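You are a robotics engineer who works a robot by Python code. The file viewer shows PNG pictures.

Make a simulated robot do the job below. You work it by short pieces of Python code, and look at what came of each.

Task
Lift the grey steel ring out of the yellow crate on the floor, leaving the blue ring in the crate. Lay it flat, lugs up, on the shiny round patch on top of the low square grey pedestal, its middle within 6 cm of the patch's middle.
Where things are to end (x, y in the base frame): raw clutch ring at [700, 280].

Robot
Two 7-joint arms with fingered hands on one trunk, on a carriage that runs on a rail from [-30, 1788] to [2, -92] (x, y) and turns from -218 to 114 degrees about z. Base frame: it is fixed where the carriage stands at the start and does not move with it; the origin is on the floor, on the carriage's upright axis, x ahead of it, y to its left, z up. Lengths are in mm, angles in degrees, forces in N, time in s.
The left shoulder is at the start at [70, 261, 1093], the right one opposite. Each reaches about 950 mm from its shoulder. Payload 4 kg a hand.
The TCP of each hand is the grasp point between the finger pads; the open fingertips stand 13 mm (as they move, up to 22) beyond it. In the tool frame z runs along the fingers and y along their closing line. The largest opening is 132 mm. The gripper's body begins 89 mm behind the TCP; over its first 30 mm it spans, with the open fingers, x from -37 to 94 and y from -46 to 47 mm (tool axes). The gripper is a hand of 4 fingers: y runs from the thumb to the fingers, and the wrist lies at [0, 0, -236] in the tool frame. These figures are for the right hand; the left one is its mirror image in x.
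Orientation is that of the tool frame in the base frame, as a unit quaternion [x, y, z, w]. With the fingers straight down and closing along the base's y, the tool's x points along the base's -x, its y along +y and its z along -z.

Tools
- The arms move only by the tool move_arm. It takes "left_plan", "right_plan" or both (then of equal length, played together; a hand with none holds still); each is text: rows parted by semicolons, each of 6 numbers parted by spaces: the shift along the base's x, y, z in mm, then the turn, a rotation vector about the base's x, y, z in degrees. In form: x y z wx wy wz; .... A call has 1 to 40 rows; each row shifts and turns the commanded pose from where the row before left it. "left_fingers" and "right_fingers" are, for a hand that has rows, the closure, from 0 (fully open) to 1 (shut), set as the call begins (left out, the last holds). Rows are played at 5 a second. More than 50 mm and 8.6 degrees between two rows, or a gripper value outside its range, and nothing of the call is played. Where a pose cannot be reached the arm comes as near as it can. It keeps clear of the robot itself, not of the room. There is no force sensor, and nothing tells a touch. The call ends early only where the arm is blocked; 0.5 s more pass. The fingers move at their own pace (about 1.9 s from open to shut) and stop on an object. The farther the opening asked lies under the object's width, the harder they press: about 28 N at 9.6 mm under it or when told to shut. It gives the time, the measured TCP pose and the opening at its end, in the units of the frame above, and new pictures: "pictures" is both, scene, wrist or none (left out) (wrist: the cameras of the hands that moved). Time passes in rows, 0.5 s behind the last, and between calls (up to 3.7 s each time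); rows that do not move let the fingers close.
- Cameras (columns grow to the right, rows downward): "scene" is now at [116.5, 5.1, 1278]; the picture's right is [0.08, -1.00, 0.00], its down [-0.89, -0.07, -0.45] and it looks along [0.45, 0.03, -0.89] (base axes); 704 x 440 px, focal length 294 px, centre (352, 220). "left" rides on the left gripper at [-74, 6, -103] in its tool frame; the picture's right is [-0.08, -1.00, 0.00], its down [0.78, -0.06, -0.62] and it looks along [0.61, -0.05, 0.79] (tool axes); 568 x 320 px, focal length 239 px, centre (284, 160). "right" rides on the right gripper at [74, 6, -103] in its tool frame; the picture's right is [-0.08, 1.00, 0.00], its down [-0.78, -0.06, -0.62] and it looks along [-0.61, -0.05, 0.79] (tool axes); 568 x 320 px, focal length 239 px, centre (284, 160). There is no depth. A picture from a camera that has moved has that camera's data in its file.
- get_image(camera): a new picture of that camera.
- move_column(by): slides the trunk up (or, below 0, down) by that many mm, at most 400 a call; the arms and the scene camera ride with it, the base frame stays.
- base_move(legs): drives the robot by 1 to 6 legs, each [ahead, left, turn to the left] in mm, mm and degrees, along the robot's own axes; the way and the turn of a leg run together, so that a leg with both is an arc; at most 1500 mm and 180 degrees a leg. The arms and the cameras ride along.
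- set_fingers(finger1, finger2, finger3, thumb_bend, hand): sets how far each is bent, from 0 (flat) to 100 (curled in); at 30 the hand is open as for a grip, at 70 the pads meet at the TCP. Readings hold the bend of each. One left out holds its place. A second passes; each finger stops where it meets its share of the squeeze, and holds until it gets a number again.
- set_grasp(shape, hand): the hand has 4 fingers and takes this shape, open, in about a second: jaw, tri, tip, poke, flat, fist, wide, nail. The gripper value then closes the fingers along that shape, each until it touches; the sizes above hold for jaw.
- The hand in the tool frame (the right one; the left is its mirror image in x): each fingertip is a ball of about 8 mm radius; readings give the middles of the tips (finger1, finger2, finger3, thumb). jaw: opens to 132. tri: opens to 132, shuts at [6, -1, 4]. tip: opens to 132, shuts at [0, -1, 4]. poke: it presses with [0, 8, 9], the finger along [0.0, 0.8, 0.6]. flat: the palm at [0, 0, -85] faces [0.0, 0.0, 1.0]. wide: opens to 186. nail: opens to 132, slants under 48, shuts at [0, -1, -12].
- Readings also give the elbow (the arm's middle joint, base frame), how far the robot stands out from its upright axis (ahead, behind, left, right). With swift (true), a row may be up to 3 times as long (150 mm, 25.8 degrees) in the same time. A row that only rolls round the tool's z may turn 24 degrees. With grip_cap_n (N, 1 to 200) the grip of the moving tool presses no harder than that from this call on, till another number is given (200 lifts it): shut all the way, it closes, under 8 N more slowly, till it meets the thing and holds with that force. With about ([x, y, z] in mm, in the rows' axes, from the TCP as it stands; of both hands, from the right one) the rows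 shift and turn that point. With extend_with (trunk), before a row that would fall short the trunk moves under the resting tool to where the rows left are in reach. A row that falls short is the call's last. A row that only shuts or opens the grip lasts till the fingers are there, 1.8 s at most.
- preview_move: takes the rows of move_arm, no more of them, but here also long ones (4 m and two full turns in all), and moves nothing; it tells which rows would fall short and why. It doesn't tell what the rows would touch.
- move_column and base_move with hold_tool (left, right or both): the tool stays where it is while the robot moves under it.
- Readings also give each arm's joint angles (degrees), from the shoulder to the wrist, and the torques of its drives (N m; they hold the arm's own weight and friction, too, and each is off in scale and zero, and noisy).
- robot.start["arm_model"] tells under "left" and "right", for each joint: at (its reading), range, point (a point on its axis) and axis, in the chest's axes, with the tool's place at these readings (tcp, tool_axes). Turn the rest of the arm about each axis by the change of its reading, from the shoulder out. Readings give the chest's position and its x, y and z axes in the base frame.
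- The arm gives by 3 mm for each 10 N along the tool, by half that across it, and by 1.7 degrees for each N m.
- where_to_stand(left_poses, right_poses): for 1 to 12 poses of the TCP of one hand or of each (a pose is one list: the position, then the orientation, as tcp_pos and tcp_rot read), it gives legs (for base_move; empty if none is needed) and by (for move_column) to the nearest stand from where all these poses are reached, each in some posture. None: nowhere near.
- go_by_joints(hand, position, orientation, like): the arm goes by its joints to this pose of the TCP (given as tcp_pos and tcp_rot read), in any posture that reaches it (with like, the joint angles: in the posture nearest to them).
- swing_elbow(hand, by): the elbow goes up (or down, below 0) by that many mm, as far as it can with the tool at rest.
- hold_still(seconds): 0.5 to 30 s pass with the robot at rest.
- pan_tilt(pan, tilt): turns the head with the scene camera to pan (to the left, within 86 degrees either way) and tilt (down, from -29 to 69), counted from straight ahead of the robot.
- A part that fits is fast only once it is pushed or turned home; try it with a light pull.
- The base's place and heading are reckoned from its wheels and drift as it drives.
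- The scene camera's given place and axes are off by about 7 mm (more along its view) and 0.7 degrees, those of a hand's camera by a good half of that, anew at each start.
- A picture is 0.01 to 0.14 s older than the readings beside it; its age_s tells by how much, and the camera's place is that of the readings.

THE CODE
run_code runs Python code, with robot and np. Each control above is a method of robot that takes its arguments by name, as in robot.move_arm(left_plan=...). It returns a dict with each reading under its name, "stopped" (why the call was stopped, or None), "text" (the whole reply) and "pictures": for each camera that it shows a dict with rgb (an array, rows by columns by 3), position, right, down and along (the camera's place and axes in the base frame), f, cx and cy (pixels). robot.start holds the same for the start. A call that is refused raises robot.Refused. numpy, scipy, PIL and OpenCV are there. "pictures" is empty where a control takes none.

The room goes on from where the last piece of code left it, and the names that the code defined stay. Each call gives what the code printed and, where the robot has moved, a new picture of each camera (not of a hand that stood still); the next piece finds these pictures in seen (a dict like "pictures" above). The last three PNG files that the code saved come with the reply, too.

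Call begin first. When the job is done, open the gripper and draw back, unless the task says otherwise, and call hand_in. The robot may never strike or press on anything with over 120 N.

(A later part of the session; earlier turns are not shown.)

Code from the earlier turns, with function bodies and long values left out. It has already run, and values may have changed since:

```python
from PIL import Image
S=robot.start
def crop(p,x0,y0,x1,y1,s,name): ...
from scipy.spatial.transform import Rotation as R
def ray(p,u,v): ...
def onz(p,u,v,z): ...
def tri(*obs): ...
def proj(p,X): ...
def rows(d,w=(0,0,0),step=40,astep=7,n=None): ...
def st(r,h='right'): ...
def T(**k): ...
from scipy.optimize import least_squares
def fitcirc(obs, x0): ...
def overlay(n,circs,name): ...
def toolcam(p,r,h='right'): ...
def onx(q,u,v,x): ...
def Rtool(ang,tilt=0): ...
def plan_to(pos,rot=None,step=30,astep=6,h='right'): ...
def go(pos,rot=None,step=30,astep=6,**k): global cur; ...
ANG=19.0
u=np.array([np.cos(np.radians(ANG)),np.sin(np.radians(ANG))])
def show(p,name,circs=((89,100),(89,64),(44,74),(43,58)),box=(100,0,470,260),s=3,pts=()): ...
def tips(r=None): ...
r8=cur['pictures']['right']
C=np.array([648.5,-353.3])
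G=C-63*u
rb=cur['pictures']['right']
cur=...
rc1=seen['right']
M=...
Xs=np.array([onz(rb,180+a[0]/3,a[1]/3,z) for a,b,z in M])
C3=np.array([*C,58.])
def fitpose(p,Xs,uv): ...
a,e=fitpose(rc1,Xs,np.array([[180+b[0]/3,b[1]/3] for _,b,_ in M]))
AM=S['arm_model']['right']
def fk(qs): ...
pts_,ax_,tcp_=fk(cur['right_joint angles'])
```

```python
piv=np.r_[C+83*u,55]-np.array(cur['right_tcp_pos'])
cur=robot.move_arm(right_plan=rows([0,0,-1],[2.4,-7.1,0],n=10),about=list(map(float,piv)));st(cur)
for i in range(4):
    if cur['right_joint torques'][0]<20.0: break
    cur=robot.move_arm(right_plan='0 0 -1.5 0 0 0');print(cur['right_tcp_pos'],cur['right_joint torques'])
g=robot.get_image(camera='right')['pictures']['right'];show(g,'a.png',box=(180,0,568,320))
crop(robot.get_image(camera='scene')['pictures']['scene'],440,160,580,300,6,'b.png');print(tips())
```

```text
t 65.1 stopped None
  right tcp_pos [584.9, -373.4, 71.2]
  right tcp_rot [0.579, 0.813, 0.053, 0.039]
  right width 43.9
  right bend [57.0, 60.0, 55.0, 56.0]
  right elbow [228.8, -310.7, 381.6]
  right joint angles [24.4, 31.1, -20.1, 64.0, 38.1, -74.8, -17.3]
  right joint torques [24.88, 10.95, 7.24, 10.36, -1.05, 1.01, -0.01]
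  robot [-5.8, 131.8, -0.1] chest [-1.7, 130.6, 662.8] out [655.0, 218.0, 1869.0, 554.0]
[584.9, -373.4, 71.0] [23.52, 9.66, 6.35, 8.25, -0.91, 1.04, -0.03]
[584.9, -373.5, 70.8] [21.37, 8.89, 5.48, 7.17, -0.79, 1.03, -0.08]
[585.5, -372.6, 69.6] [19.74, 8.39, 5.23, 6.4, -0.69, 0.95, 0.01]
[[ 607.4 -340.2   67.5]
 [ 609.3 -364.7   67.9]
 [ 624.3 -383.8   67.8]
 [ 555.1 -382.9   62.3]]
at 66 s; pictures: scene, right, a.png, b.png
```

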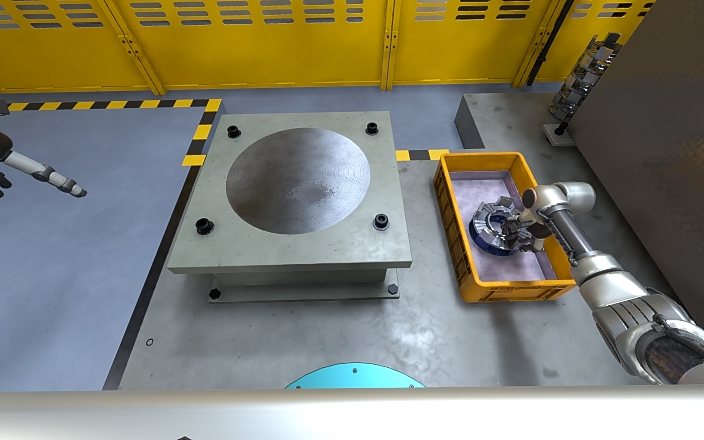

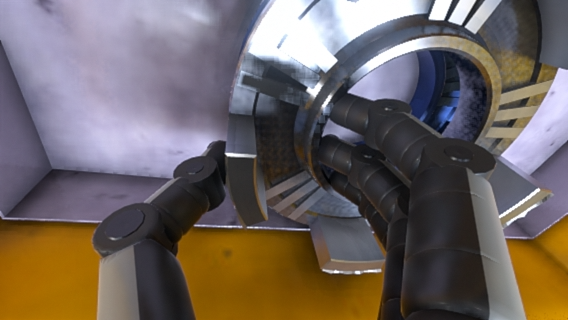

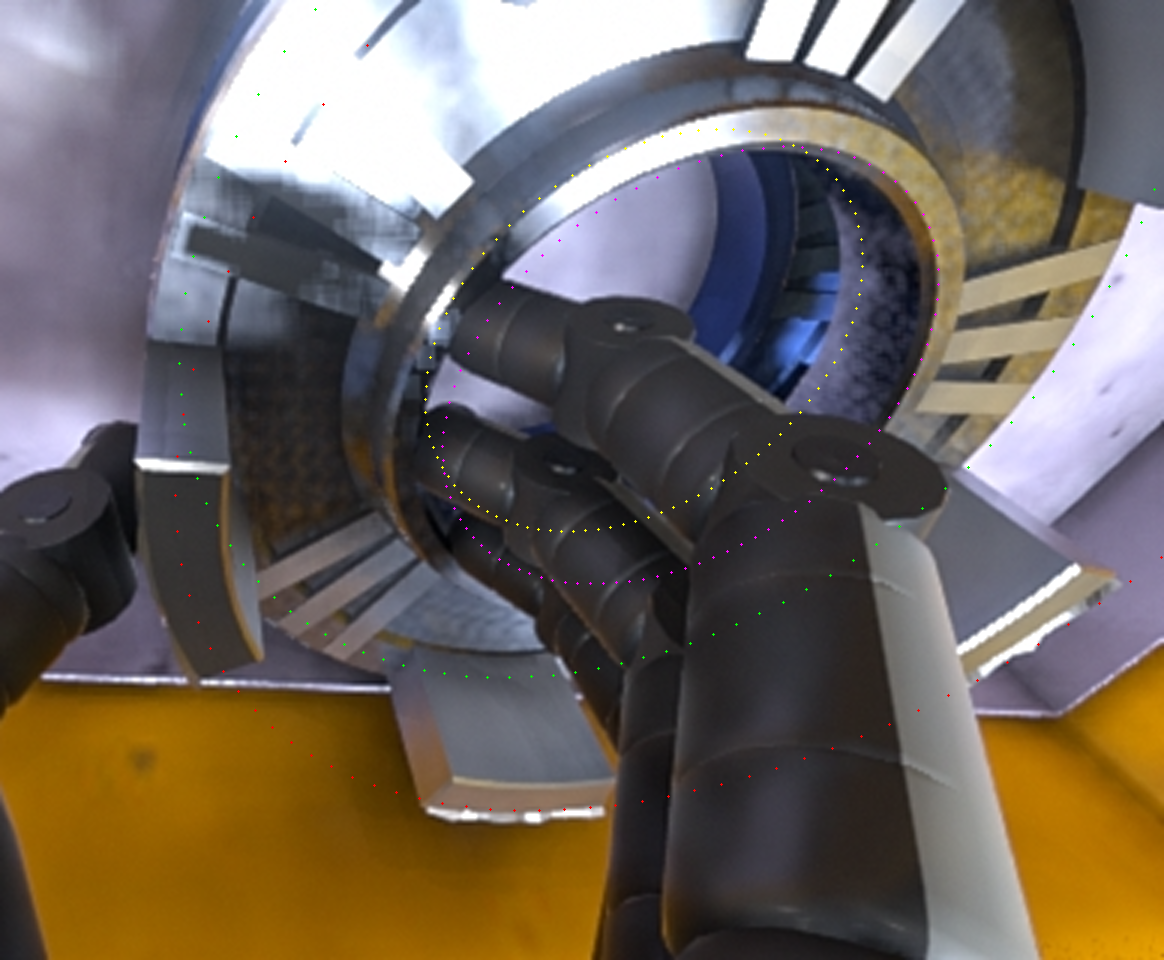

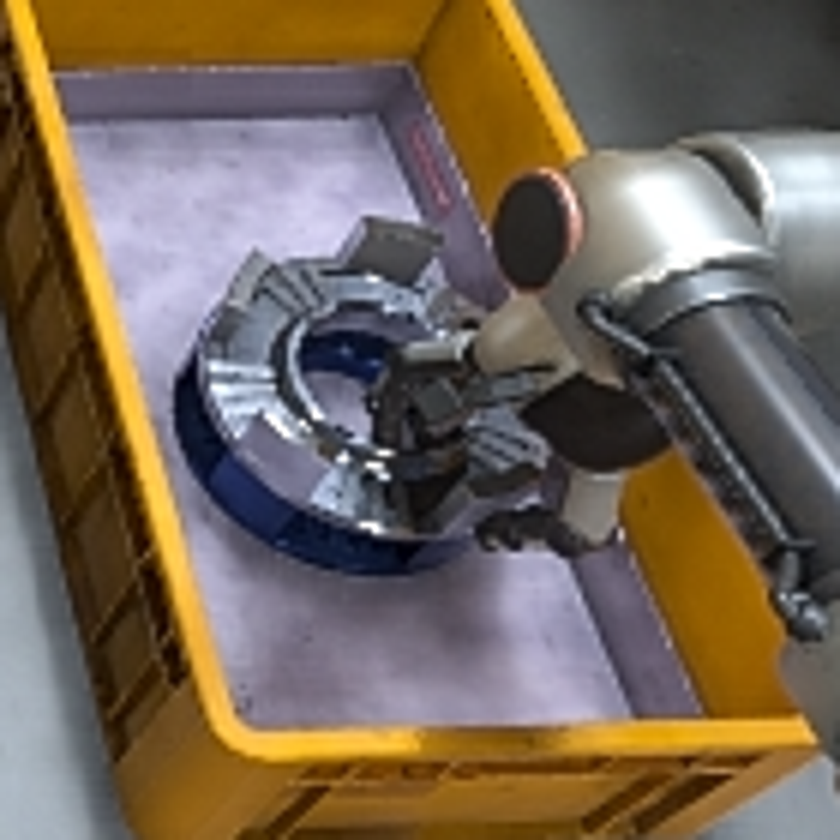

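```python
cur=robot.move_arm(right_plan=rows([0,0,0],n=5),right_fingers=0.36);st(cur);print(tips())
cur=robot.move_arm(right_plan=rows([0,0,70],n=7));st(cur)
go([*G,200],Rtool(ANG),step=20,pictures='both')
show(cur['pictures']['right'],'a.png',box=(130,0,500,260))
crop(cur['pictures']['scene'],440,160,580,300,6,'b.png')
```

```text
t 69.1 stopped None
  right tcp_pos [583.7, -373.0, 64.9]
  right tcp_rot [0.579, 0.813, 0.052, 0.04]
  right width 83.3
  right bend [44.0, 44.0, 44.0, 45.0]
  right elbow [229.4, -311.9, 377.8]
  right joint angles [24.4, 30.7, -20.3, 62.8, 38.0, -73.8, -17.7]
  right joint torques [17.58, 8.2, 5.12, 5.78, -0.63, 0.32, 0.04]
  robot [-5.8, 131.8, -0.1] chest [-2.5, 131.2, 662.8] out [659.0, 219.0, 1869.0, 553.0]
[[ 623.1 -334.1   65.9]
 [ 631.9 -356.9   66.3]
 [ 638.5 -378.3   67. ]
 [ 535.6 -389.6   54. ]]
t 70.9 stopped None
  right tcp_pos [582.9, -373.6, 135.9]
  right tcp_rot [0.578, 0.813, 0.054, 0.039]
  right width 83.3
  right bend [44.0, 44.0, 44.0, 45.0]
  right elbow [218.4, -333.6, 384.9]
  right joint angles [22.6, 34.5, -17.0, 76.4, 39.3, -84.3, -13.4]
  right joint torques [17.83, 9.18, 5.55, 5.61, -0.61, 0.21, -0.06]
  robot [-5.8, 131.8, -0.1] chest [-2.5, 131.2, 662.8] out [659.0, 219.0, 1869.0, 555.0]
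t 72.1 stopped None
  right tcp_pos [589.7, -372.8, 200.5]
  right tcp_rot [0.579, 0.815, 0.0, -0.001]
  right width 83.3
  right bend [44.0, 44.0, 44.0, 45.0]
  right elbow [252.3, -336.3, 411.7]
  right joint angles [30.6, 35.2, -19.6, 77.1, 40.3, -98.6, -11.1]
  right joint torques [19.48, 8.26, 5.64, 5.26, -0.62, 0.09, -0.06]
  robot [-5.8, 131.8, -0.1] chest [-2.5, 131.2, 662.8] out [672.0, 218.0, 1869.0, 548.0]
at 72 s; pictures: scene, right, a.png, b.png
```

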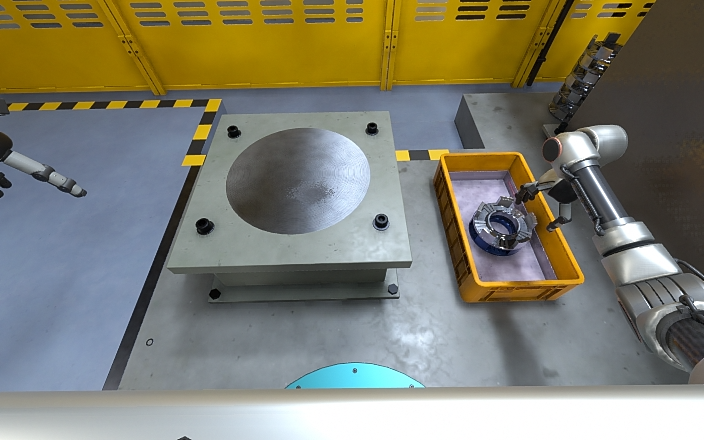

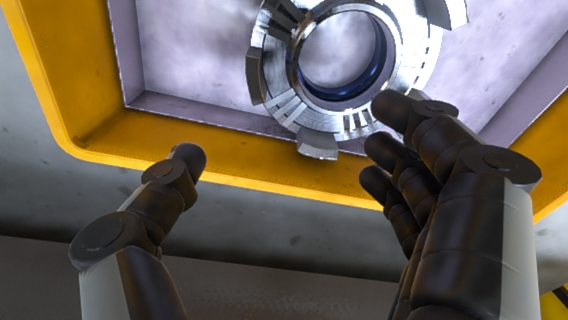

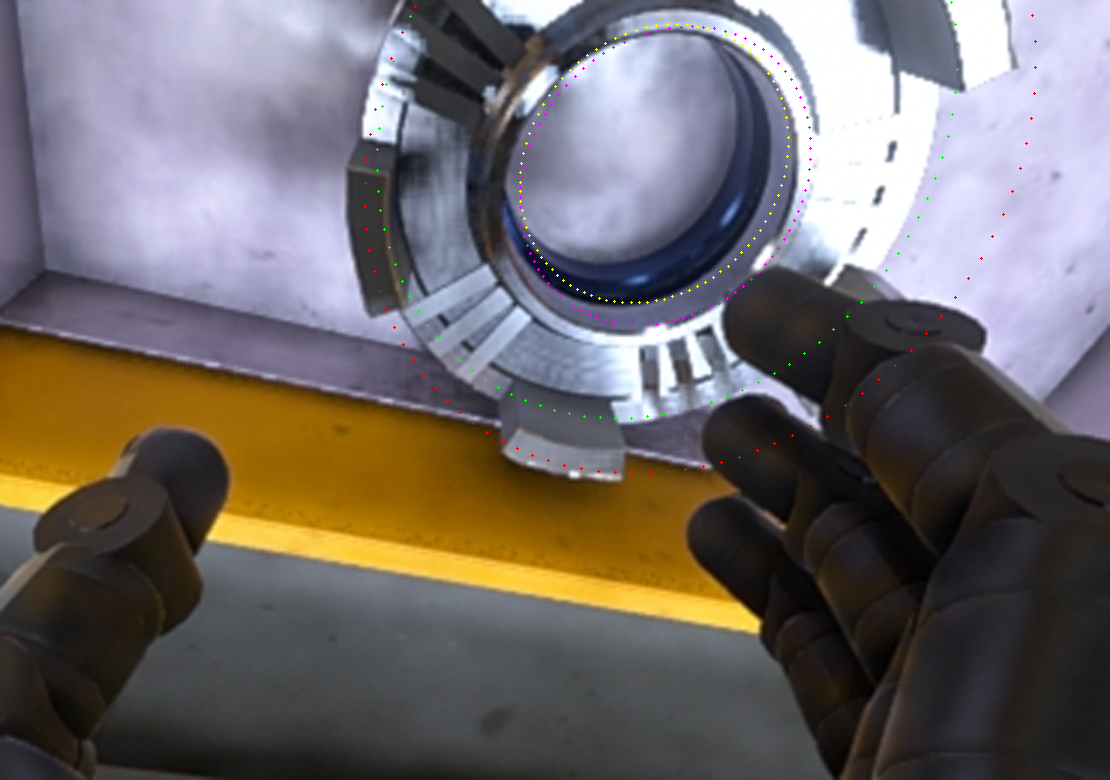

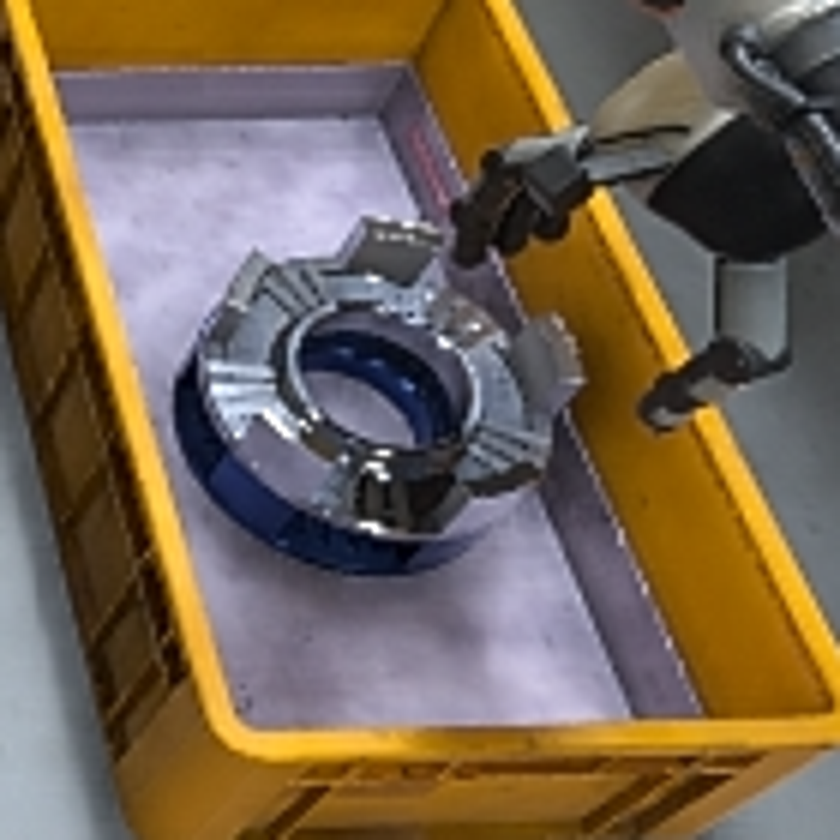

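```python
cur=robot.move_arm(left_plan=rows([0,20,130]),right_plan=rows([0,50,130],n=4));st(cur,'left')
cur=robot.base_move(legs=[[0,-70,0]]);st(cur)
cur=robot.move_column(by=-115);st(cur)
A2=234.7
def uvec(a): return np.array([np.cos(np.radians(a)),np.sin(np.radians(a))])
u2=uvec(A2);C=np.array([645.8,-354.5]);G2=C-63*u2;print(G2)
print(Rtool(A2,7).as_matrix().round(2).tolist())
P=np.array(cur['right_tcp_pos'])
print(robot.preview_move(right_plan=rows(np.r_[G2,215]-P,[0,0,A2-360-ANG],astep=8)+';0 0 -150 0 0 0')['text'])
```

```text
t 73.5 stopped None
  left tcp_pos [472.2, 728.8, 573.4]
  left tcp_rot [0.0, 1.0, 0.0, -0.001]
  left width 131.9
  left bend [30.0, 30.0, 30.0, 30.0]
  left elbow [163.3, 755.1, 666.1]
  left joint angles [82.1, 79.9, -56.5, 101.9, 94.3, -115.5, 112.6]
  left joint torques [11.4, 2.28, 9.01, 0.9, -0.92, 0.21, 0.03]
  robot [-5.8, 131.8, -0.1] chest [-2.3, 131.3, 662.4] out [670.0, 218.0, 1869.0, 589.0]
t 74.7 stopped None
  right tcp_pos [588.4, -394.0, 329.0]
  right tcp_rot [0.579, 0.815, 0.0, -0.002]
  right width 83.3
  right bend [44.0, 44.0, 44.0, 45.0]
  right elbow [264.2, -441.2, 463.5]
  right joint angles [38.7, 43.3, -26.9, 94.9, 54.9, -111.3, 5.4]
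  right joint torques [19.56, 7.74, 7.12, 4.43, -0.7, 0.21, -0.03]
  robot [-0.4, 64.5, -0.1] chest [-1.7, 63.5, 662.6] out [670.0, 218.0, 1936.0, 589.0]
t 76.6 stopped None
  right tcp_pos [589.2, -394.3, 213.6]
  right tcp_rot [0.579, 0.815, -0.001, -0.001]
  right width 83.3
  right bend [44.0, 44.0, 44.0, 45.0]
  right elbow [265.6, -438.8, 345.7]
  right joint angles [38.6, 43.3, -26.8, 94.8, 54.7, -111.3, 5.3]
  right joint torques [19.29, 7.38, 7.0, 4.18, -0.74, 0.21, -0.04]
  robot [-0.3, 64.1, -0.1] chest [-1.5, 64.6, 549.8] out [670.0, 218.0, 1936.0, 589.0]
[ 682.2 -303.1]
[[0.82, -0.57, 0.07], [-0.58, -0.81, 0.1], [0.0, -0.12, -0.99]]
every row is in reach
right fingertips at the last pose, as now bent (base frame): [[673.0, -356.0, 60.0], [654.0, -343.0, 60.0], [635.0, -330.0, 60.0], [712.0, -260.0, 61.0]]
at 77 s; pictures: scene, right, left
```

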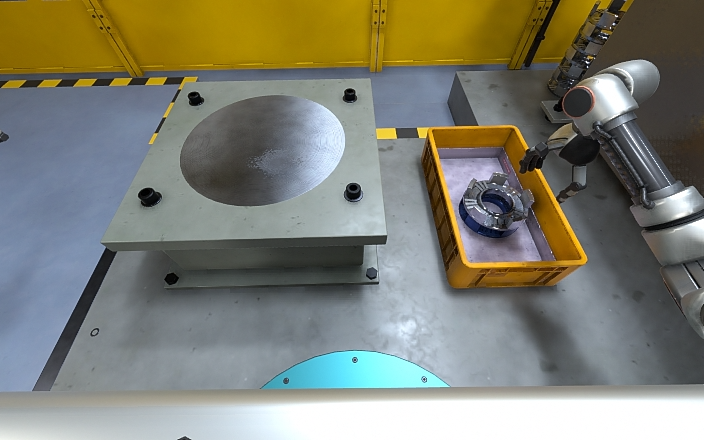

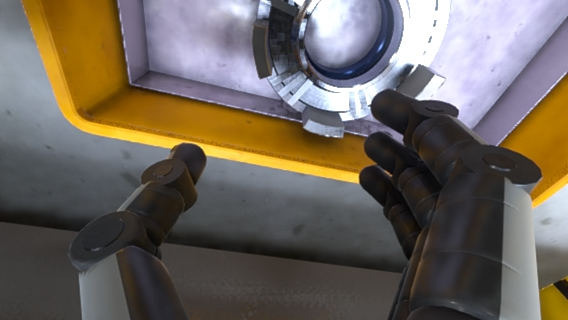

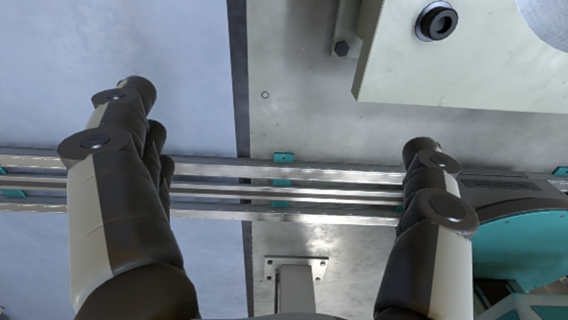

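```python
P=np.array(cur['right_tcp_pos'])
cur=robot.move_arm(right_plan=rows(np.r_[G2,215]-P,[0,0,A2-360-ANG],astep=7),right_fingers=0.33);st(cur)
print(robot.preview_move(right_plan=plan_to([*G2,65],Rtool(A2,-6)))['text'])
go([*G2,150],Rtool(A2,-6),step=15,pictures='both')
r11=cur['pictures']['right'];show(r11,'a.png',pts=tips(),box=(130,0,500,260));print(tips())
```

```text
t 81.2 stopped None
  right tcp_pos [682.5, -302.4, 214.6]
  right tcp_rot [0.953, -0.303, 0.0, 0.0]
  right width 86.3
  right bend [43.0, 43.0, 43.0, 44.0]
  right elbow [354.4, -359.4, 370.0]
  right joint angles [53.6, 28.7, -38.2, 75.3, 49.3, -108.0, 150.4]
  right joint torques [24.74, 3.2, 5.77, 5.17, -0.78, 0.04, -0.01]
  robot [-0.4, 64.1, -0.1] chest [-0.9, 63.1, 547.7] out [767.0, 219.0, 1936.0, 506.0]
every row is in reach
right fingertips at the last pose, as now bent (base frame): [[670.0, -360.0, 66.0], [651.0, -346.0, 66.0], [633.0, -333.0, 66.0], [712.0, -260.0, 56.0]]
t 82.6 stopped None
  right tcp_pos [680.8, -303.7, 150.4]
  right tcp_rot [0.952, -0.301, -0.016, 0.05]
  right width 86.3
  right bend [43.0, 43.0, 43.0, 44.0]
  right elbow [357.1, -338.9, 355.4]
  right joint angles [53.1, 25.5, -44.6, 65.9, 45.8, -102.8, 148.4]
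  right joint torques [25.27, 2.33, 5.54, 4.73, -0.88, 0.04, -0.05]
  robot [-0.4, 64.1, -0.1] chest [-1.0, 63.1, 547.7] out [774.0, 219.0, 1936.0, 485.0]
[[ 669.2 -360.2  151.8]
 [ 651.1 -346.5  150.5]
 [ 631.5 -333.5  150.3]
 [ 711.8 -260.3  140.8]]
at 83 s; pictures: scene, right, a.png
```

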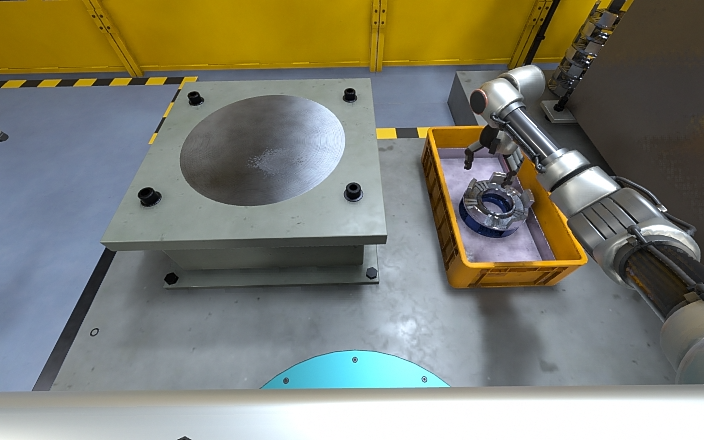

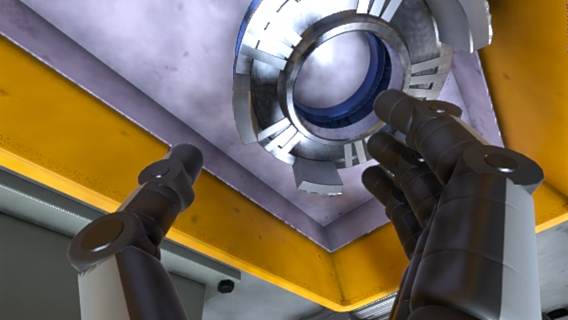

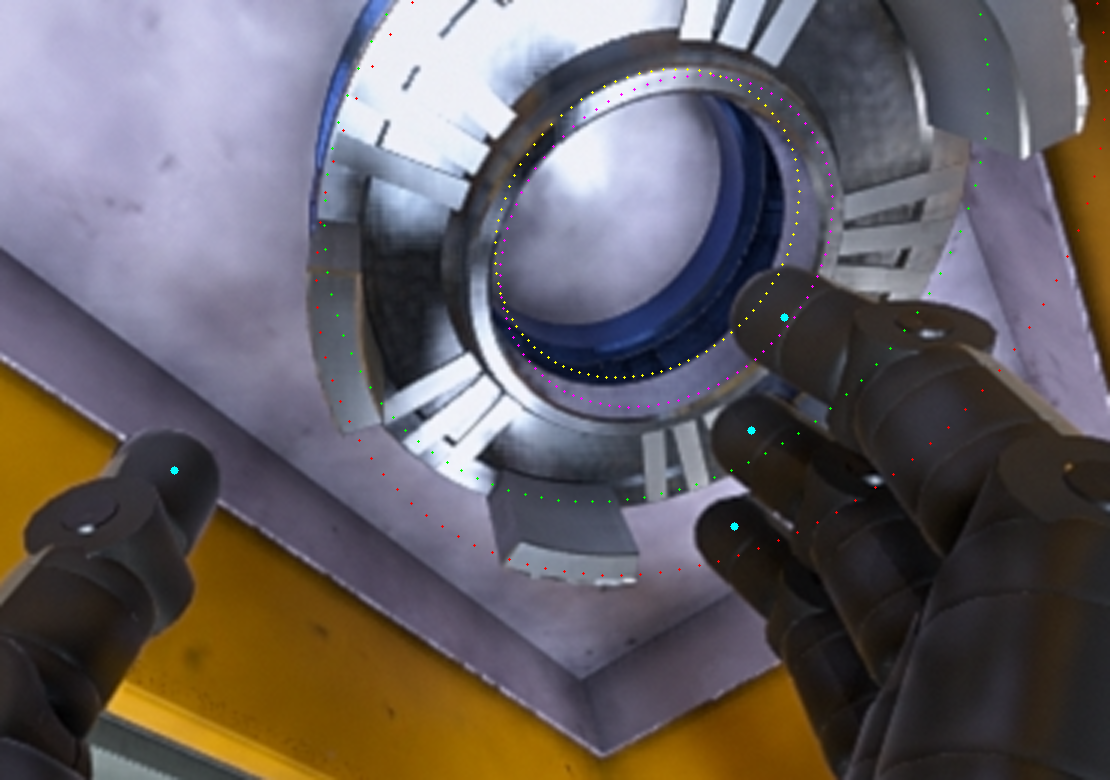

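```python
def cfit(p,L,z,x0=130,y0=0,s=3):
    Q=np.array([onz(p,x0+a/s,y0+b/s,z) for a,b in L])
    f=least_squares(lambda a:np.hypot(Q[:,0]-a[0],Q[:,1]-a[1])-a[2],[*C,44]);return f.x,f.fun
print(cfit(r11,[(680,93),(570,135),(495,240),(490,300),(520,380),(610,421),(700,405),(815,255),(810,170),(760,108)],74))
print('first grip view',cfit(r8,[(740,48),(620,90),(545,180),(535,260),(570,350),(680,405),(780,378),(890,270),(903,190),(860,90)],74))
L=np.array([onz(r11,130+a/3,b/3,99) for a,b in [(307,271),(360,272),(345,434),(383,424),(314,350),(365,350)]]);print(L)
top=(L[4]+L[5])/2;print(top)
th=tips()[3];d=top[:2]-th[:2];print(d)
cur=robot.move_arm(right_plan=rows([d[0],d[1],-28],n=4));st(cur);print(tips())
z0=cur['right_tcp_pos'][2];T0=np.array(cur['right_joint torques'])
for i in range(1,10):
    cur=robot.move_arm(right_plan='0 0 -1.5 0 0 0')
    dT=np.array(cur['right_joint torques'])-T0
    print(i,round(z0-1.5*i,1),cur['right_tcp_pos'],tips()[3],cur['right_fingertips'][3],np.round(dT,2).tolist())
    if dT[0]+dT[3]+dT[2]<-3.2: break
```

```text
(array([ 644. , -349.9,   44.8]), array([ 0.1,  0.1,  0.2, -0.6, -0. , -0.1,  0.8, -0.9, -0.2,  0.6]))
first grip view (array([ 647.7, -353.1,   45.2]), array([-0.7,  0.9,  1.7, -0.4, -1.7,  0.3,  0.1,  1.4, -0.4, -1.3]))
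[[ 712.3 -292.3   99. ]
 [ 704.6 -300.6   99. ]
 [ 676.9 -268.2   99. ]
 [ 672.5 -277.2   99. ]
 [ 698.3 -279.6   99. ]
 [ 690.4 -288.3   99. ]]
[ 694.3 -284.    99. ]
[-17.4 -23.6]
t 83.7 stopped None
  right tcp_pos [665.0, -328.0, 122.9]
  right tcp_rot [0.952, -0.301, -0.015, 0.05]
  right width 86.3
  right bend [43.0, 43.0, 43.0, 44.0]
  right elbow [338.6, -356.7, 344.8]
  right joint angles [49.1, 28.3, -43.5, 68.0, 45.3, -100.4, 147.3]
  right joint torques [23.62, 3.65, 6.08, 4.73, -0.77, 0.06, -0.03]
  robot [-0.3, 64.1, -0.1] chest [-0.9, 63.1, 547.7] out [757.0, 219.0, 1936.0, 501.0]
[[ 653.4 -384.5  124.4]
 [ 635.3 -370.8  122.9]
 [ 615.7 -357.8  122.8]
 [ 696.  -284.6  113.3]]
1 121.4 [665.1, -327.2, 121.0] [ 696.1 -283.8  111.5] [0.4, -54.0, 4.0] [0.1, -0.41, -0.01, 0.26, -0.08, -0.01, 0.05]
2 119.9 [664.2, -327.9, 119.3] [ 695.2 -284.5  109.8] [0.4, -54.0, 4.0] [1.01, -0.27, -0.28, -0.01, -0.05, -0.02, 0.04]
3 118.4 [664.2, -327.9, 118.1] [ 695.2 -284.5  108.6] [0.4, -54.0, 4.0] [-0.29, -0.27, -0.27, 0.27, -0.04, 0.0, 0.01]
4 116.9 [663.3, -328.2, 117.0] [ 694.3 -284.8  107.5] [0.4, -54.0, 4.0] [-0.13, -0.14, -0.35, 0.06, -0.06, -0.01, 0.01]
5 115.4 [664.1, -328.3, 114.3] [ 695.1 -284.9  104.8] [0.4, -54.0, 4.0] [-0.04, -0.15, -0.07, 0.05, -0.06, 0.02, 0.02]
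6 113.9 [663.4, -326.2, 113.9] [ 694.4 -282.8  104.4] [0.4, -54.0, 4.0] [-0.2, -0.07, -0.35, 0.04, -0.14, 0.01, 0.04]
7 112.4 [663.6, -327.3, 112.5] [ 694.6 -283.9  103. ] [0.4, -54.0, 4.0] [-0.8, -0.57, -0.18, -0.35, -0.04, 0.03, -0.03]
8 110.9 [664.6, -328.5, 111.8] [ 695.6 -285.1  102.4] [0.4, -54.0, 4.0] [-1.79, -0.22, -0.43, 0.0, 0.2, 0.06, 0.0]
9 109.4 [664.7, -325.4, 111.8] [ 695.4 -281.3  104.5] [-0.2, -54.2, 2.1] [-2.45, 0.04, -0.89, -0.78, 0.1, 0.11, 0.07]
at 88 s; pictures: scene, right
```

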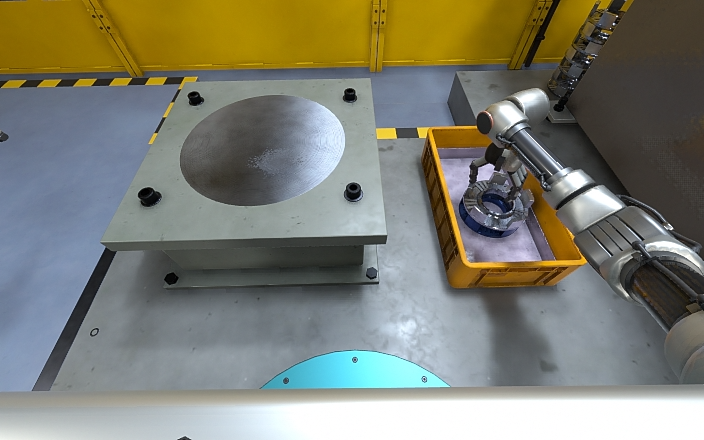

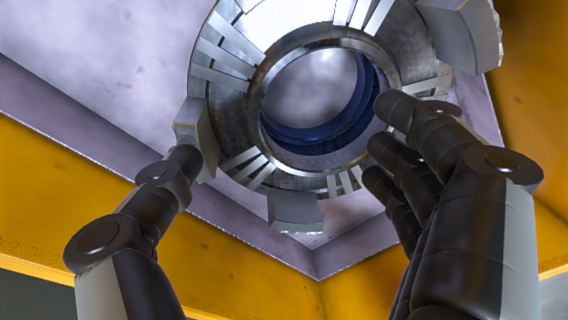

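```python
C=np.array([646,-350.1])
cur=robot.move_arm(right_plan=rows([0,0,15],n=2)+';'+rows([18.5,29.2,0],n=3)+';'+rows([0,0,-39.4],n=4),pictures='wrist');st(cur);print(tips())
show(cur['pictures']['right'],'a.png',pts=tips(),box=(130,0,500,260))
```

```text
t 90.7 stopped None
  right tcp_pos [682.6, -298.9, 84.1]
  right tcp_rot [0.953, -0.3, -0.016, 0.048]
  right width 88.2
  right bend [43.0, 43.0, 43.0, 43.0]
  right elbow [357.3, -320.1, 341.2]
  right joint angles [51.2, 22.5, -47.2, 57.4, 44.1, -94.1, 146.4]
  right joint torques [24.29, 2.85, 5.51, 4.95, -0.86, -0.03, 0.01]
  robot [-0.4, 64.1, -0.1] chest [-1.6, 63.5, 547.6] out [775.0, 218.0, 1936.0, 465.0]
[[ 671.2 -355.4   85.3]
 [ 653.  -341.8   84. ]
 [ 633.4 -328.8   83.9]
 [ 713.  -255.    75. ]]
at 91 s; pictures: scene, right, a.png
```

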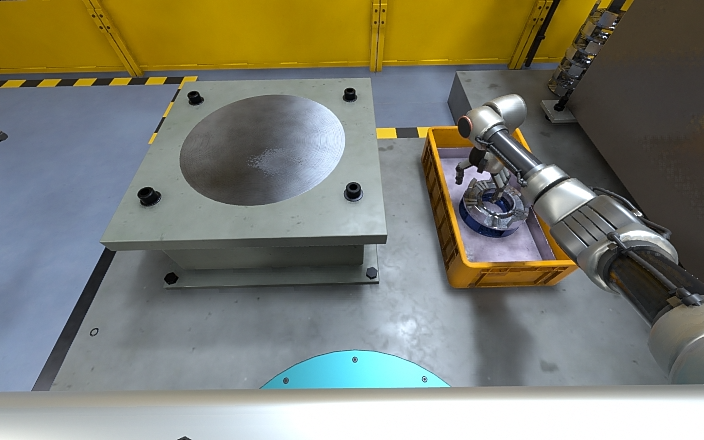

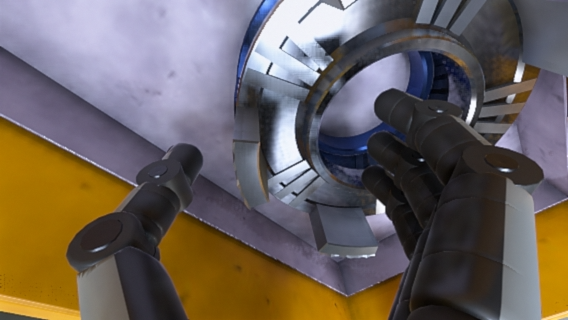

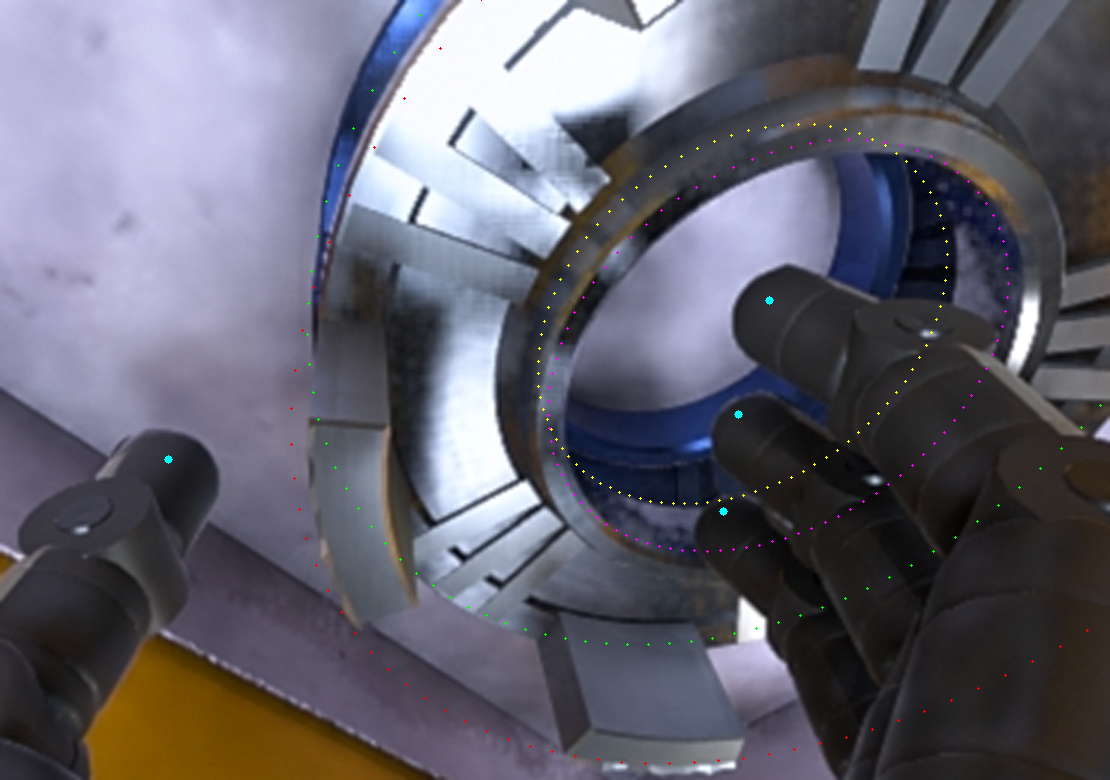

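```python
cur=robot.move_arm(right_plan=rows([*(2*u2),-19.5],n=4));st(cur);print(tips())
T0=np.array(cur['right_joint torques'])
cur=robot.move_arm(right_plan=rows([0,0,0],n=8),right_fingers=1.0,pictures='both');st(cur);print(tips(),cur['right_fingertips'])
rb2=cur['pictures']['right'];cb2=cur
ims=[rb2['rgb']]
for i in range(3):
    cur=robot.move_arm(right_plan=rows([0,0,3],n=3),pictures='both');print(cur['right_tcp_pos'],cur['right_fingertips'],np.round(np.array(cur['right_joint torques'])-T0,2).tolist())
    ims.append(cur['pictures']['right']['rgb'])
Image.fromarray(np.vstack([np.hstack(ims[:2]),np.hstack(ims[2:])])).resize((1704,960),Image.BICUBIC).save('a.png')
crop(cur['pictures']['scene'],430,130,570,270,6,'b.png')
```

```text
t 91.8 stopped None
  right tcp_pos [681.2, -299.9, 65.9]
  right tcp_rot [0.953, -0.3, -0.016, 0.048]
  right width 88.2
  right bend [43.0, 43.0, 43.0, 43.0]
  right elbow [357.2, -314.1, 338.3]
  right joint angles [50.7, 21.5, -47.8, 54.3, 43.6, -91.4, 145.3]
  right joint torques [24.82, 2.15, 4.8, 5.21, -0.88, 0.06, 0.05]
  robot [-0.4, 64.1, -0.1] chest [-1.5, 63.5, 547.5] out [774.0, 218.0, 1936.0, 458.0]
[[ 669.8 -356.4   67.1]
 [ 651.6 -342.8   65.8]
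 [ 632.  -329.8   65.7]
 [ 711.6 -256.    56.8]]
t 95.7 stopped None
  right tcp_pos [681.4, -299.6, 65.4]
  right tcp_rot [0.952, -0.303, -0.016, 0.049]
  right width 46.4
  right bend [54.0, 60.0, 56.0, 55.0]
  right elbow [357.1, -311.2, 339.1]
  right joint angles [50.7, 21.4, -47.8, 54.2, 43.5, -91.3, 145.5]
  right joint torques [25.29, 3.68, 5.01, 4.75, -0.96, -0.4, -0.06]
  robot [-0.4, 64.1, -0.1] chest [-1.5, 63.4, 547.5] out [774.0, 219.0, 1936.0, 457.0]
[[ 680.5 -341.1   64.4]
 [ 666.9 -320.2   62.5]
 [ 643.7 -312.9   63.4]
 [ 699.5 -273.4   58.5]] [[23.2, 34.1, 4.5], [0.1, 24.8, 5.5], [-23.1, 32.3, 5.4], [-0.4, -32.4, 3.6]]
[681.0, -299.6, 65.8] [[23.2, 34.1, 4.5], [0.1, 24.8, 5.5], [-23.1, 32.3, 5.4], [-0.4, -32.4, 3.6]] [3.21, 1.24, 1.08, 0.42, -0.34, -0.79, -0.1]
[680.3, -298.8, 67.5] [[23.2, 34.1, 4.5], [0.1, 24.8, 5.5], [-23.1, 32.3, 5.4], [-0.4, -32.4, 3.6]] [7.85, 1.69, 2.18, 1.99, -0.97, -0.15, -0.07]
[681.0, -299.3, 68.9] [[23.2, 34.1, 4.5], [0.1, 24.8, 5.5], [-23.1, 32.3, 5.4], [-0.4, -32.4, 3.6]] [7.1, 2.98, 2.31, 1.78, -1.3, -0.72, -0.12]
at 98 s; pictures: scene, right, a.png, b.png
```

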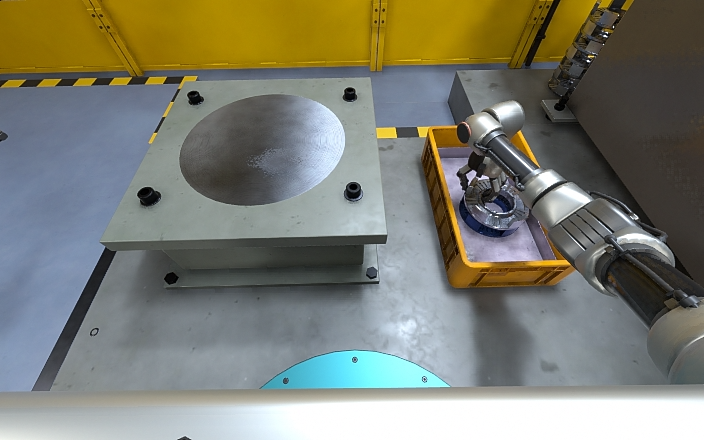

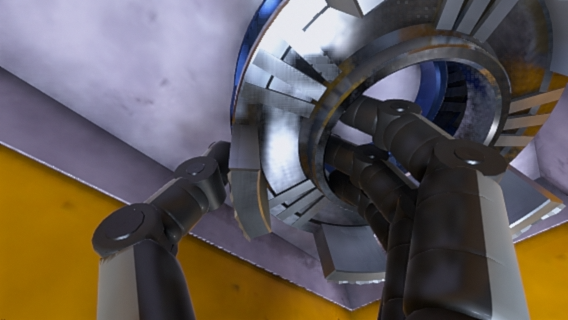

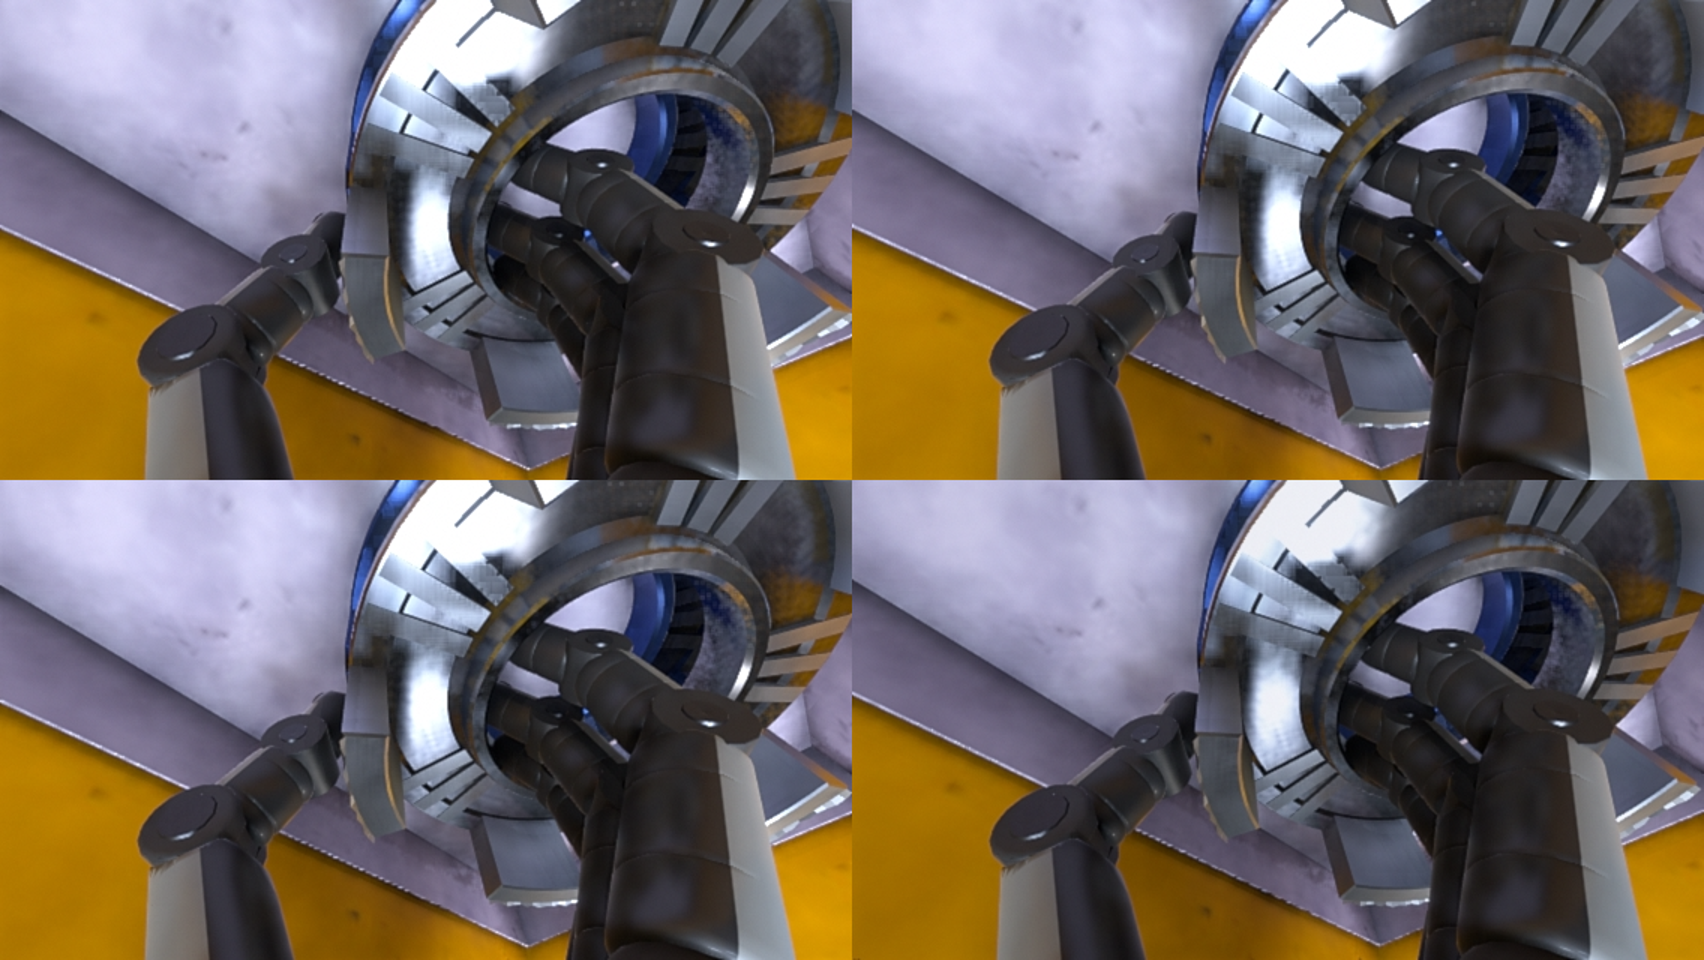

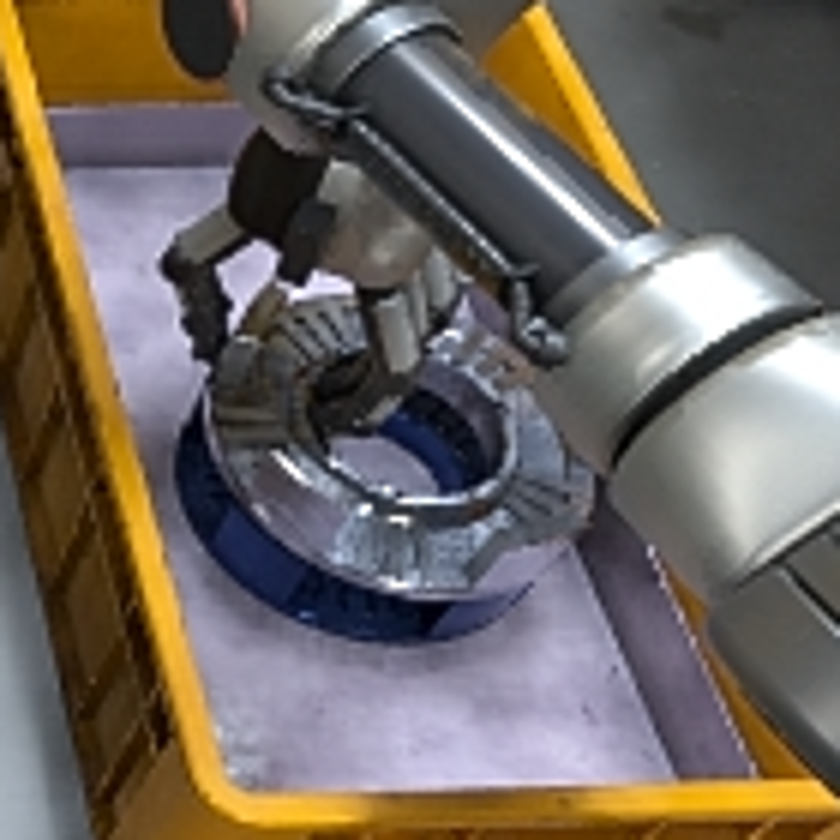

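```python
ax2=np.array([-u2[1],u2[0],0])
def smooth(d,w=(0,0,0),n=20):
    t=np.linspace(0,1,n+1);s=np.diff(0.5-0.5*np.cos(np.pi*t));v=np.r_[d,w].astype(float)
    return ';'.join(' '.join('%.3f'%x for x in v*k) for k in s)
piv=list(map(float,np.r_[C+83*u2,55]-np.array(cur['right_tcp_pos'])))
print(robot.preview_move(right_plan=rows([0,0,0],ax2*35,n=10),about=piv)['text'])
ims=[cur['pictures']['right']['rgb']]
for k in (15,20):
    piv=list(map(float,np.r_[C+83*u2,55]-np.array(cur['right_tcp_pos'])))
    cur=robot.move_arm(right_plan=smooth([0,0,0],ax2*k,n=14),about=piv,pictures='both');st(cur);print(cur['right_fingertips'])
    ims.append(cur['pictures']['right']['rgb'])
Image.fromarray(np.vstack([np.hstack([rb2['rgb'],ims[0]]),np.hstack(ims[1:])])).resize((1704,960),Image.BICUBIC).save('a.png')
crop(cur['pictures']['scene'],430,130,570,270,6,'b.png')
```

```text
every row is in reach
right fingertips at the last pose, as now bent (base frame): [[665.0, -363.0, 134.0], [650.0, -344.0, 138.0], [628.0, -335.0, 135.0], [678.0, -304.0, 168.0]]
t 101.3 stopped None
  right tcp_pos [676.4, -307.1, 110.3]
  right tcp_rot [0.95, -0.303, 0.028, -0.077]
  right width 45.0
  right bend [54.0, 59.0, 55.0, 56.0]
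  right elbow [310.1, -371.9, 323.4]
  right joint angles [43.2, 31.1, -36.6, 74.2, 50.8, -90.2, 146.4]
  right joint torques [32.34, 4.86, 9.53, 9.72, -1.06, 1.02, -0.07]
  robot [-0.4, 64.1, -0.1] chest [-0.2, 63.6, 545.6] out [749.0, 219.0, 1936.0, 519.0]
[[23.3, 35.2, 5.4], [0.2, 25.8, 5.7], [-22.8, 33.7, 6.1], [0.1, -31.1, 2.8]]
t 104.4 stopped None
  right tcp_pos [662.0, -326.0, 155.5]
  right tcp_rot [0.921, -0.291, 0.077, -0.247]
  right width 45.0
  right bend [54.0, 59.0, 55.0, 56.0]
  right elbow [252.7, -425.2, 316.1]
  right joint angles [32.7, 39.3, -21.3, 86.3, 65.1, -82.3, 140.8]
  right joint torques [25.14, 14.11, 11.22, 6.57, -1.84, 0.67, -0.15]
  robot [-0.3, 64.1, -0.1] chest [-0.4, 63.7, 546.1] out [710.0, 219.0, 1936.0, 567.0]
[[23.3, 35.2, 5.4], [0.2, 25.8, 5.7], [-23.7, 33.0, 4.9], [0.1, -31.1, 2.8]]
at 104 s; pictures: scene, right, a.png, b.png
```

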